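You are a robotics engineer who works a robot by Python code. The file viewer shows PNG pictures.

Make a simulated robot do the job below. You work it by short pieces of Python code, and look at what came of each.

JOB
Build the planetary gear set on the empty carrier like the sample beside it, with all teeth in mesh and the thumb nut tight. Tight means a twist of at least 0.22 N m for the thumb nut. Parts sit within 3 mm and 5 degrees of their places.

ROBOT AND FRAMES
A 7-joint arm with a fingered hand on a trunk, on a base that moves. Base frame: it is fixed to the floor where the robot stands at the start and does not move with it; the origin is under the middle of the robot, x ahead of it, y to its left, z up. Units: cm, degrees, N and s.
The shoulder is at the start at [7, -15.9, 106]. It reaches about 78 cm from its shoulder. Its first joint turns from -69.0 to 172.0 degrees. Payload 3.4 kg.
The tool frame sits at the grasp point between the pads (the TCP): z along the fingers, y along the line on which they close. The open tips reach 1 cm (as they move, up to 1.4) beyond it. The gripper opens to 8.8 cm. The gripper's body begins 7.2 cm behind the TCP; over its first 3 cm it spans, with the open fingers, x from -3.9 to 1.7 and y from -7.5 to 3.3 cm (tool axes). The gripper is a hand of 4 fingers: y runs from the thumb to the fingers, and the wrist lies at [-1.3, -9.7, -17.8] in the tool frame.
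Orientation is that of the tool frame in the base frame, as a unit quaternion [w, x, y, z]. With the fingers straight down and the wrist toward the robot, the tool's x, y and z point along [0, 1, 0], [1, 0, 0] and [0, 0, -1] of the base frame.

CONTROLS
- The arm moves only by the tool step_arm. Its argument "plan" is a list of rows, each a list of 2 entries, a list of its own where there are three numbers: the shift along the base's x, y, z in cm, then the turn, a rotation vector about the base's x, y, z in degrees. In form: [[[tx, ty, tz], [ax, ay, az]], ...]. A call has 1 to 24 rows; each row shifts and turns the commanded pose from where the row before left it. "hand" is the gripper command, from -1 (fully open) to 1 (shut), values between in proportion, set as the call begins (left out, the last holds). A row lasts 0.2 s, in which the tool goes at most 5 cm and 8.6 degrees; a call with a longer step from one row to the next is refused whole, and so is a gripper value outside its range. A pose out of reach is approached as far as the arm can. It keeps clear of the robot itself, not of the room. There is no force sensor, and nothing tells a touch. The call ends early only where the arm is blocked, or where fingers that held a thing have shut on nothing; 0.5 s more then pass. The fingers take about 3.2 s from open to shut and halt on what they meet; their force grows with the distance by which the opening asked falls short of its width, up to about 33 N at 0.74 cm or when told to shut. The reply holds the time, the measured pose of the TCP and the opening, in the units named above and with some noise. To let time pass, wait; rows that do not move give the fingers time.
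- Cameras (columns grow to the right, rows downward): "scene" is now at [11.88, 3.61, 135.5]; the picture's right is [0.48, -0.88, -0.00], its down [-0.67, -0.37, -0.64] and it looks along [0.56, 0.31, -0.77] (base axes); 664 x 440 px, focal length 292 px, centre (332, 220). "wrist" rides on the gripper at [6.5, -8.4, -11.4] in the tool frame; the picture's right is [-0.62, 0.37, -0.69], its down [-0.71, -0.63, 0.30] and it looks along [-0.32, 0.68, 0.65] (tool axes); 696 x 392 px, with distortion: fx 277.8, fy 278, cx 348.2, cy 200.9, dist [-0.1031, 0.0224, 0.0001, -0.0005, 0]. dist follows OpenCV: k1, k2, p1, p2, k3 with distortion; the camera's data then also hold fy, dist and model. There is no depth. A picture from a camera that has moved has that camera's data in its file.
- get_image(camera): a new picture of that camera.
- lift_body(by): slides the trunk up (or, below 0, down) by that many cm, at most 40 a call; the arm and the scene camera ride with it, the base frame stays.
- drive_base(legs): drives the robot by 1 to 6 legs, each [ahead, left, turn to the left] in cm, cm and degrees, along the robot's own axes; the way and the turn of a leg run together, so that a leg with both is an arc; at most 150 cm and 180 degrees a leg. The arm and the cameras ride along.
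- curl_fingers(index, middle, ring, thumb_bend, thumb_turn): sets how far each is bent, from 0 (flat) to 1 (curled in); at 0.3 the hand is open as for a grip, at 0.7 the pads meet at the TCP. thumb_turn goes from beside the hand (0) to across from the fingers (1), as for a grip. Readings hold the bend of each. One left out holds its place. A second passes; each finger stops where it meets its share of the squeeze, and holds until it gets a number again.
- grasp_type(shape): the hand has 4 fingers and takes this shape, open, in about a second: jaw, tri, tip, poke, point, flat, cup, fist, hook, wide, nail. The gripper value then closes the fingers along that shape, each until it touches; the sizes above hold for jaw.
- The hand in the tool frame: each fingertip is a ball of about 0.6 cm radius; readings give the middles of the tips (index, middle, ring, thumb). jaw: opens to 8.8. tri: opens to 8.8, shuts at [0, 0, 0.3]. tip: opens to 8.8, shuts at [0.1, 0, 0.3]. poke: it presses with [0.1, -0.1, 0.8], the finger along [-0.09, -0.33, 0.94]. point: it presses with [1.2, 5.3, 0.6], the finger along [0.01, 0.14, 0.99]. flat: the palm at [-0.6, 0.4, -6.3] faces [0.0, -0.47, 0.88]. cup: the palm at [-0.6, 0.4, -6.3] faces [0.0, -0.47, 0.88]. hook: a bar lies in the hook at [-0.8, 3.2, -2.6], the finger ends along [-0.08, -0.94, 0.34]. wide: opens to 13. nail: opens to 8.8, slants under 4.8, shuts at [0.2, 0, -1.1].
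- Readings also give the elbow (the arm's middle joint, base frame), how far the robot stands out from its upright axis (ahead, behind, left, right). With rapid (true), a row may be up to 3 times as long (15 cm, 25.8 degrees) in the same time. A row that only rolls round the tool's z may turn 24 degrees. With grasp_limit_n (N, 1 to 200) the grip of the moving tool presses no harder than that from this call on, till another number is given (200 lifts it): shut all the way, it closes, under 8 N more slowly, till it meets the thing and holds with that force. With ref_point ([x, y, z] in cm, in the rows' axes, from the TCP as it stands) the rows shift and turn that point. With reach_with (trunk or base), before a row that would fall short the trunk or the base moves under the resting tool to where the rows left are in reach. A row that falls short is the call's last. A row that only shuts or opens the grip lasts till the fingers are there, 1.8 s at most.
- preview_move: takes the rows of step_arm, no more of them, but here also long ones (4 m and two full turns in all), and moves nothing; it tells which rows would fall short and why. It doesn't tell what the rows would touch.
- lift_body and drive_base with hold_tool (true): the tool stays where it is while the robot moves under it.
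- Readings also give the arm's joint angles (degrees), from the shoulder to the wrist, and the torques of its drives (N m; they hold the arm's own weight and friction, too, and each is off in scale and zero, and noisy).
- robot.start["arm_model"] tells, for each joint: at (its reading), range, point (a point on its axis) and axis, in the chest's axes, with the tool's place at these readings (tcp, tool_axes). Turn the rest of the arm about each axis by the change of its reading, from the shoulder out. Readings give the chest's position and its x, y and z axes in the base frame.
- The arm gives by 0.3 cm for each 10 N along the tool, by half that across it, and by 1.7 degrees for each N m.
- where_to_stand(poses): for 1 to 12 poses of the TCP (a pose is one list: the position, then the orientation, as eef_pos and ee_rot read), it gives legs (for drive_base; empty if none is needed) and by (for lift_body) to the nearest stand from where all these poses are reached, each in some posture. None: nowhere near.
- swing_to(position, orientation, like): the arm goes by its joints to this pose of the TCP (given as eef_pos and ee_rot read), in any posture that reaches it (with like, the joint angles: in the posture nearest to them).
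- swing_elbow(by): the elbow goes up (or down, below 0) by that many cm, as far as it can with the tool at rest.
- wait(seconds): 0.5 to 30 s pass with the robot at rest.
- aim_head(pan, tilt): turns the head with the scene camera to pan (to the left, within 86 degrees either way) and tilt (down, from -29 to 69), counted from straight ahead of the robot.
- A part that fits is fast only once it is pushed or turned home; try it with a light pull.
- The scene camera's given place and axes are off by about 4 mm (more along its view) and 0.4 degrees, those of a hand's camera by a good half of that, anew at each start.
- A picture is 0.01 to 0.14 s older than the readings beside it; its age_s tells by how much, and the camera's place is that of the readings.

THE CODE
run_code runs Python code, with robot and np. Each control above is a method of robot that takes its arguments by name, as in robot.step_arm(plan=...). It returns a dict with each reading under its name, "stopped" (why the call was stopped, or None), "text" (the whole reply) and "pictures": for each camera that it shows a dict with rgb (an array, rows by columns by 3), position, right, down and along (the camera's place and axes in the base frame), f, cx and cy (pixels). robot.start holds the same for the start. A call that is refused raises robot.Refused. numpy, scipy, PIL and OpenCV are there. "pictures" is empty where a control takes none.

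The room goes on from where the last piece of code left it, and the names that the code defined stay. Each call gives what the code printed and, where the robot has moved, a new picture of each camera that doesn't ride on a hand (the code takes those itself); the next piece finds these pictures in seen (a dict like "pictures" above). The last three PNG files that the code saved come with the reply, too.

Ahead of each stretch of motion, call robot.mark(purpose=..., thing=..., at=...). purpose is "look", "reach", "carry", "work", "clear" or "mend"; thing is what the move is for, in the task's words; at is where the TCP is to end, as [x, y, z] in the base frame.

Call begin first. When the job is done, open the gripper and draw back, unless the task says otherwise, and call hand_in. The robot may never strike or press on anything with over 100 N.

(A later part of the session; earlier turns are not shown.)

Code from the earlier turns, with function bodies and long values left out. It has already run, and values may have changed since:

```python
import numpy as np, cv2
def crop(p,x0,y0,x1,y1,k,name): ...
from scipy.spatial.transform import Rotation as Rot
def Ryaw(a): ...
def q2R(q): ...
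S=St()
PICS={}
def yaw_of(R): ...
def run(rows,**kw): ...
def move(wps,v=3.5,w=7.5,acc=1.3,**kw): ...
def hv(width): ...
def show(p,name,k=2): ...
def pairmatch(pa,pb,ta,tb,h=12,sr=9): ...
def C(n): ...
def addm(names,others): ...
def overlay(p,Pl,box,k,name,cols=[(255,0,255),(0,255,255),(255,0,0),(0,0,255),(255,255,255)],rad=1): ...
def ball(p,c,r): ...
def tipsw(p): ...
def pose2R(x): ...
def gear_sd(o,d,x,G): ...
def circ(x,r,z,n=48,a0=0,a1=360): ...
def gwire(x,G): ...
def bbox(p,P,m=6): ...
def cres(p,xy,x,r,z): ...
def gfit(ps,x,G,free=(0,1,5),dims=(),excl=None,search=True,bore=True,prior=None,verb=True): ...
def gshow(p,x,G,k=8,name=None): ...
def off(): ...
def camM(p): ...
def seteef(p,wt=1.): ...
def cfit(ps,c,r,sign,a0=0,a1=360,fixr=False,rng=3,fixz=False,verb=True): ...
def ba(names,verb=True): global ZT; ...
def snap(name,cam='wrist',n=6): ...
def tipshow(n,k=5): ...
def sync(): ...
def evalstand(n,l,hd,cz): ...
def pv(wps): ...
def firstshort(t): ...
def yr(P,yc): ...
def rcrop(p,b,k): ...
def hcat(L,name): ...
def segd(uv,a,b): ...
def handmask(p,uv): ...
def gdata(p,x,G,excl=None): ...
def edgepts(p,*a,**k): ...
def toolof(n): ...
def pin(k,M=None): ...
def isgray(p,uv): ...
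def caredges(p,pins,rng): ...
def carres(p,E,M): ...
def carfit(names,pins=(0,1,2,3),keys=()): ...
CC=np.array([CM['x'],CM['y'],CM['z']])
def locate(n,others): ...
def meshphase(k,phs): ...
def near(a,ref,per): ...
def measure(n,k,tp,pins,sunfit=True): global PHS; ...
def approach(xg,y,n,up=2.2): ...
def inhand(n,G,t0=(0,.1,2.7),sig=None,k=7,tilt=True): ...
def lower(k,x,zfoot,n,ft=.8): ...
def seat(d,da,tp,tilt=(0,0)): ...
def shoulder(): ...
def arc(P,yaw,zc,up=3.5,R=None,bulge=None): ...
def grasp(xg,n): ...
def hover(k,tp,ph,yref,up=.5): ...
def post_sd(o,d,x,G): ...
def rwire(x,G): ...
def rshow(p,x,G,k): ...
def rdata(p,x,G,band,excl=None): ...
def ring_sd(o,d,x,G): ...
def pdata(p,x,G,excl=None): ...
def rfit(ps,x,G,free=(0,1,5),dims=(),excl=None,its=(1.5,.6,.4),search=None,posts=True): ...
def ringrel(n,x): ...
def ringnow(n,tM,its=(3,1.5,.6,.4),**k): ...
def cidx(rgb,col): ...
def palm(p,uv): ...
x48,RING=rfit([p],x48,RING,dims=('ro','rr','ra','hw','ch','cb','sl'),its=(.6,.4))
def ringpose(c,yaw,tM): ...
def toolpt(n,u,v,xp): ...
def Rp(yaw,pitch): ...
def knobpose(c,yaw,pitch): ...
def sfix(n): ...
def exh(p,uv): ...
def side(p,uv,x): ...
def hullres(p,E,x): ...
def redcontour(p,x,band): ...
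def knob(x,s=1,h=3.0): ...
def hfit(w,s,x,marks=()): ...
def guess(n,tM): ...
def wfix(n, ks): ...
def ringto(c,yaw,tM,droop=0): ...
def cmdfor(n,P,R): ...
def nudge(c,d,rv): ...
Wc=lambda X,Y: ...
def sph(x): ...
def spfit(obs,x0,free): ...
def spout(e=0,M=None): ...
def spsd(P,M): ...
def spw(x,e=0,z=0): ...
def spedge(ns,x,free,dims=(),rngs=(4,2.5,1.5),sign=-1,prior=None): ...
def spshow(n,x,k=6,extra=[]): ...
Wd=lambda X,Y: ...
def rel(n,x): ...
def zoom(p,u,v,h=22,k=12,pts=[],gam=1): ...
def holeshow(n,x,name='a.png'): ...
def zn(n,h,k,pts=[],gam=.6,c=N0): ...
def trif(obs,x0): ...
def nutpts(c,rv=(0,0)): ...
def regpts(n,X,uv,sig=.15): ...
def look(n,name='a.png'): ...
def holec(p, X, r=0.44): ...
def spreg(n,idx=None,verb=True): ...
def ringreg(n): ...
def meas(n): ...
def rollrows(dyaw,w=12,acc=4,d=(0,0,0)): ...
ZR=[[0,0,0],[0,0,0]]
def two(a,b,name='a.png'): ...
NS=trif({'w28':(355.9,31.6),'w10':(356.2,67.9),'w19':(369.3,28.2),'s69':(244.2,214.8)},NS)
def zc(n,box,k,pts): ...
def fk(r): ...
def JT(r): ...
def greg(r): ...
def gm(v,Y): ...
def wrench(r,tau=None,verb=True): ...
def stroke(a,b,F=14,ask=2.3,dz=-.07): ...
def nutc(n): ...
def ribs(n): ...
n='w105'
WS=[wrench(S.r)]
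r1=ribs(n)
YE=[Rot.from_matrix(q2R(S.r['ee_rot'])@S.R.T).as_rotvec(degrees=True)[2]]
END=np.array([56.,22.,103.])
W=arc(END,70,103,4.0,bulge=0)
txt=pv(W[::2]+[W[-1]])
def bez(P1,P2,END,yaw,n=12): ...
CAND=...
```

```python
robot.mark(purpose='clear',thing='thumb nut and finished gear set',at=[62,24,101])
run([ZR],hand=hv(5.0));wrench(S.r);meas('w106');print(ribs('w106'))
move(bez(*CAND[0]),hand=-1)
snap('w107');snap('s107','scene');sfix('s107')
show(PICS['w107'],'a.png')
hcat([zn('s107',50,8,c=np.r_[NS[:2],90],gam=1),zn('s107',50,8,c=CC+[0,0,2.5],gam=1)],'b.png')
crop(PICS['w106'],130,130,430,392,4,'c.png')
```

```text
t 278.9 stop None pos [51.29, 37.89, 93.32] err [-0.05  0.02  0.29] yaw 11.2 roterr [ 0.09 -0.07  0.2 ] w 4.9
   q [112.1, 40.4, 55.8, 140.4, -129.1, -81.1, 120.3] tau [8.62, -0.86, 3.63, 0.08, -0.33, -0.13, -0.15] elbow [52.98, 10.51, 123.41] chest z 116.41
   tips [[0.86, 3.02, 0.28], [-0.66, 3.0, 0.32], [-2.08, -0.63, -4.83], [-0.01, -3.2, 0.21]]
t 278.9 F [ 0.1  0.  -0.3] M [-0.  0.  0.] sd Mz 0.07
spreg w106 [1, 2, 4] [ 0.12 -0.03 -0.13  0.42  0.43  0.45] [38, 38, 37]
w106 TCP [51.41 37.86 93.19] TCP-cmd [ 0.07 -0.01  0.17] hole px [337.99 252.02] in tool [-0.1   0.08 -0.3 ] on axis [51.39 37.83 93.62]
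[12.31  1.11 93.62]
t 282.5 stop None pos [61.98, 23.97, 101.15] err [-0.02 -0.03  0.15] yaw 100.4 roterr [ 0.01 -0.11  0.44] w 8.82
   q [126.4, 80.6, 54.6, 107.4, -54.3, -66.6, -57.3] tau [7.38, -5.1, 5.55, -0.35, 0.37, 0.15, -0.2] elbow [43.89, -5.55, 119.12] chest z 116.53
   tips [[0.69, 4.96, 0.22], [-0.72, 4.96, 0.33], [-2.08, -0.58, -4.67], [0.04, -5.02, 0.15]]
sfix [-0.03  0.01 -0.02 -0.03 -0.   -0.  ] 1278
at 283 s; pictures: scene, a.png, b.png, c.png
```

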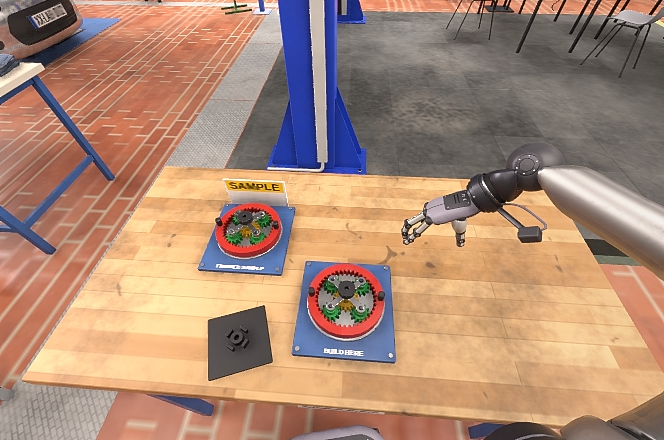

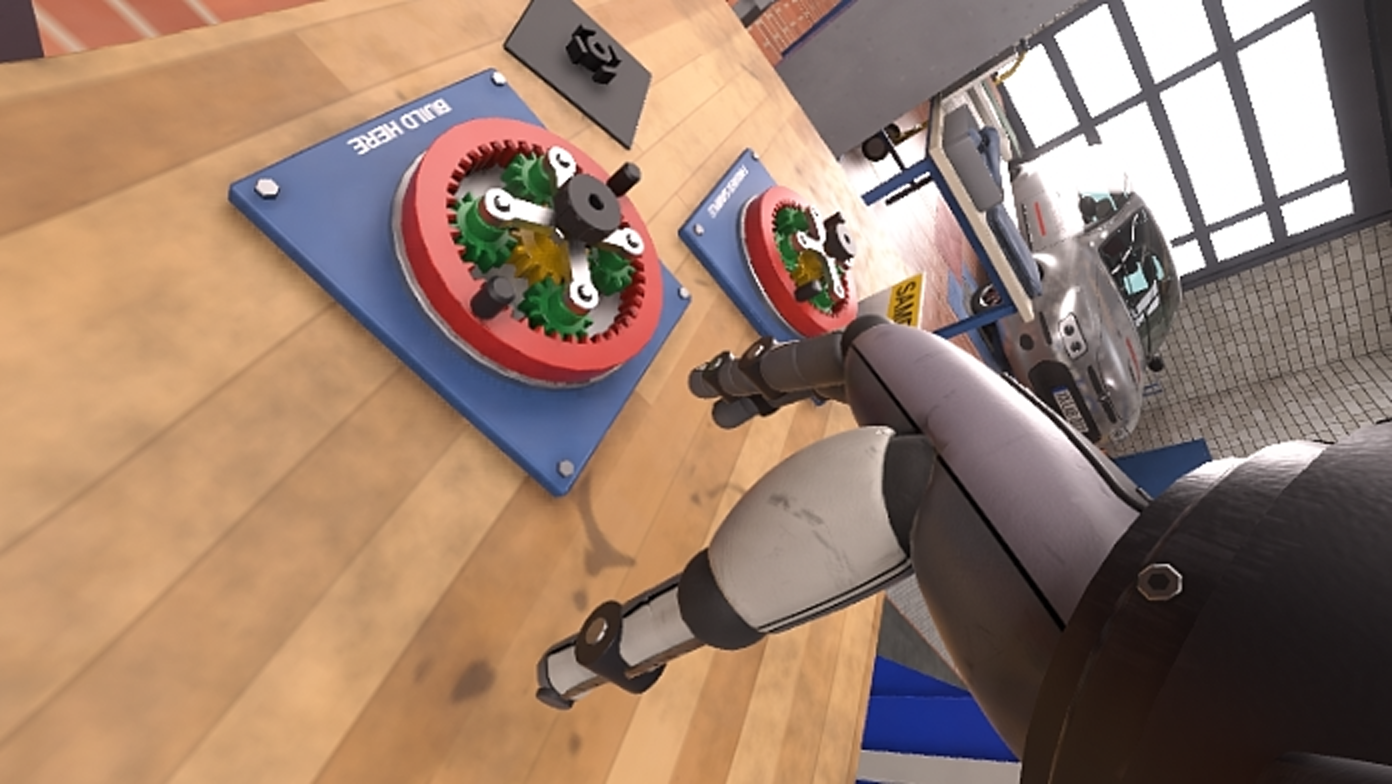

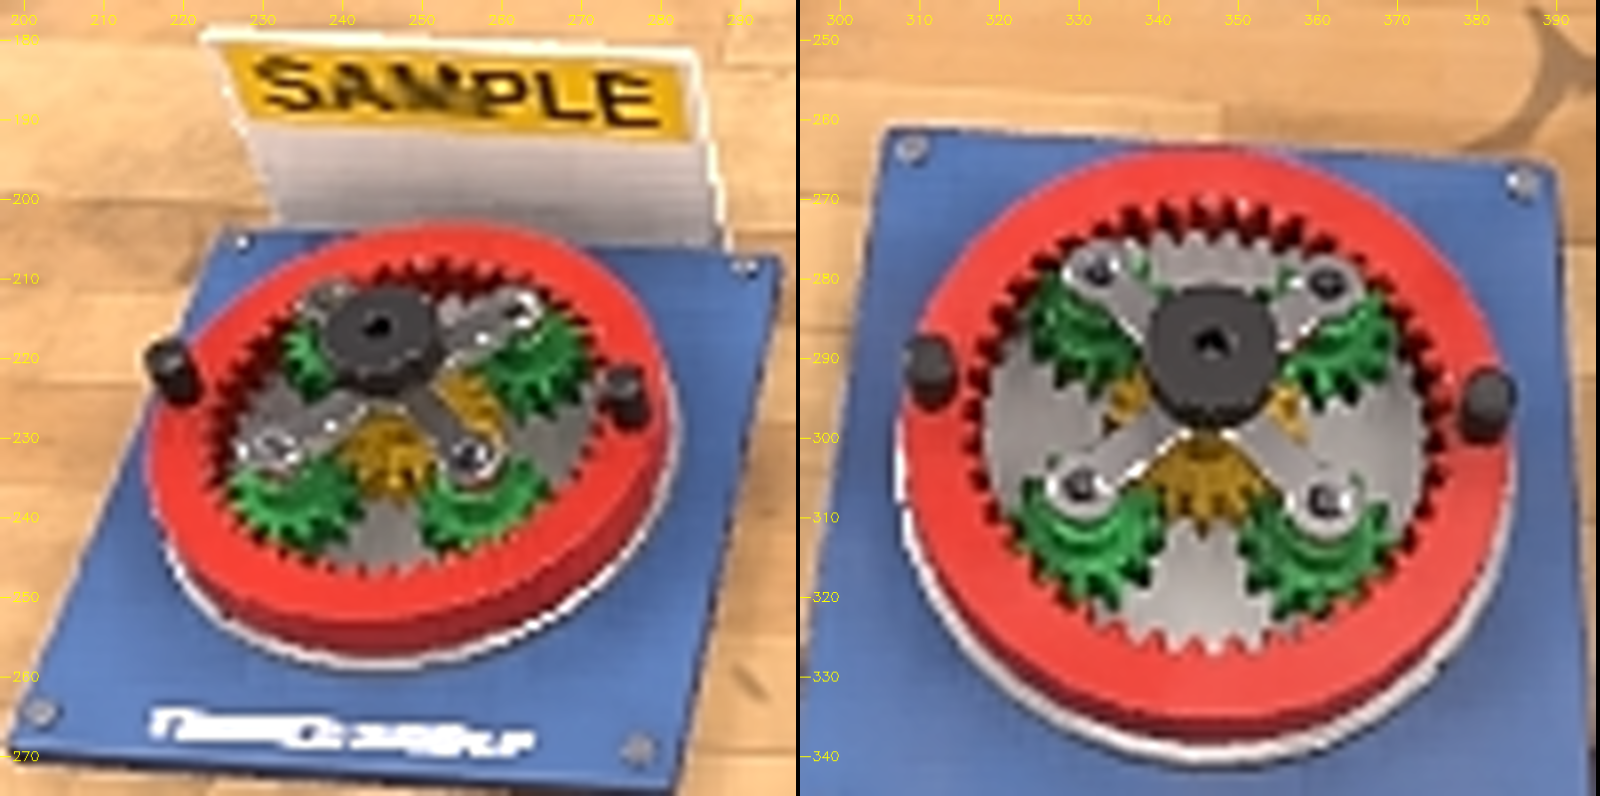

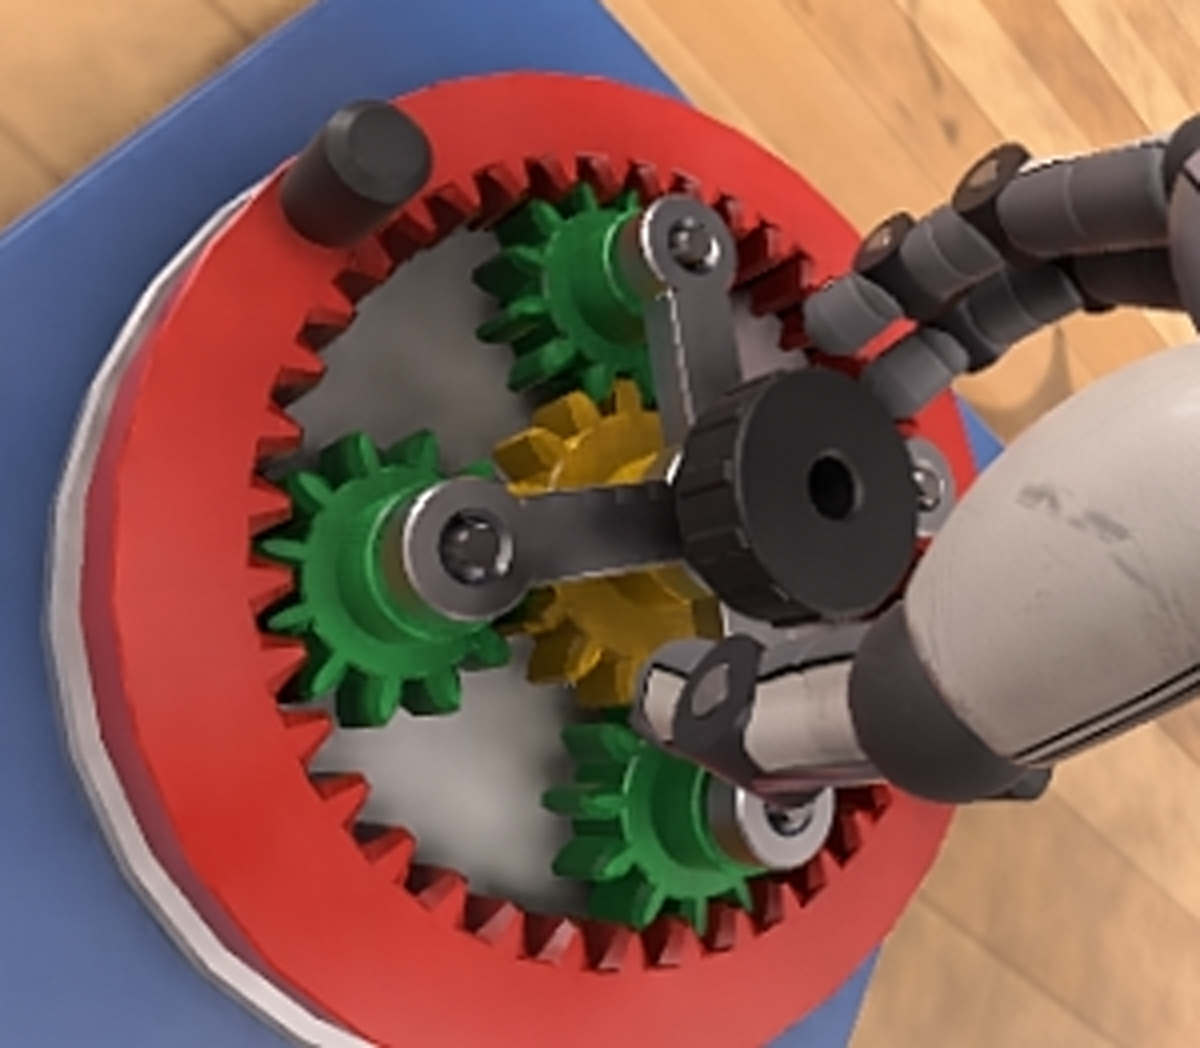

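```python
XB=np.r_[CC[:2],91.5,0,0,-32.2]
x,_=rfit([C('s107'),C('w107')],np.r_[CC,0,0,103],RING,free=(0,1,2,3,4,5))
v=cfit([C('w107'),C('s107'),C('w106')],np.r_[CC[:2],93.62],.45,1,rng=3);print('nut',v,'sample nut',NS)
hcat([zn('w107',70,6,[spw(XB),circ(np.r_[CC[:2],93.65],1.7,0)],c=CC+[0,0,2.5],gam=.85),overlay(C('w28'),[],(260,0,400,140),6,None)],'a.png')
```

```text
ring [ 51.42  37.79  87.89   1.04  -0.27 103.04] {} rms 0.260
circle [51.34 37.86 93.69  0.43] [60, 53, 60] med 0.14
nut [51.34 37.86 93.69  0.43] sample nut [62.43 66.03 93.8 ]
at 283 s; pictures: a.png
```

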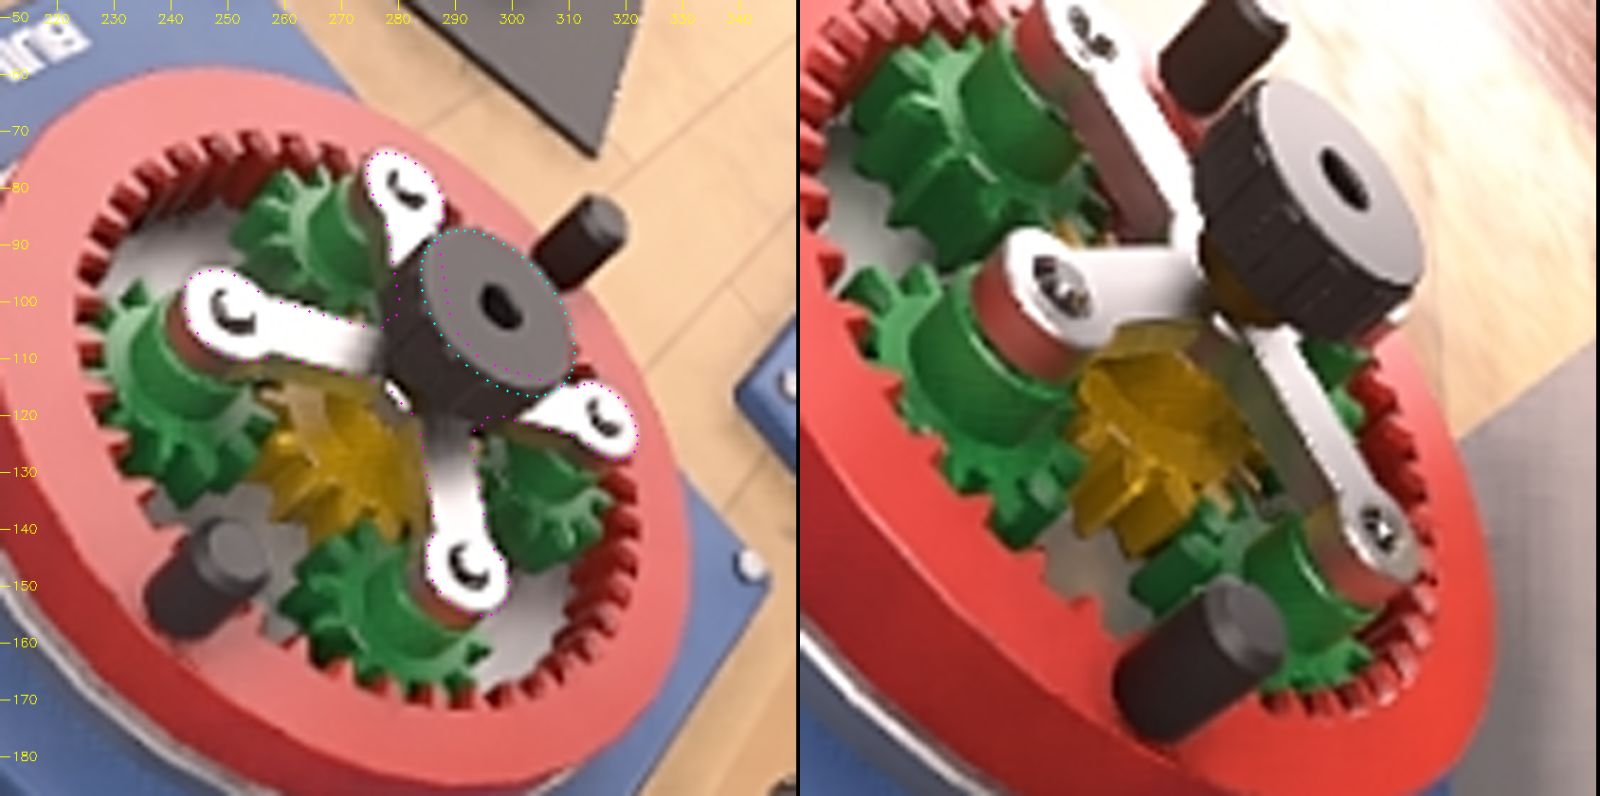

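Request:
hand_in()

```text
Handed in.
```

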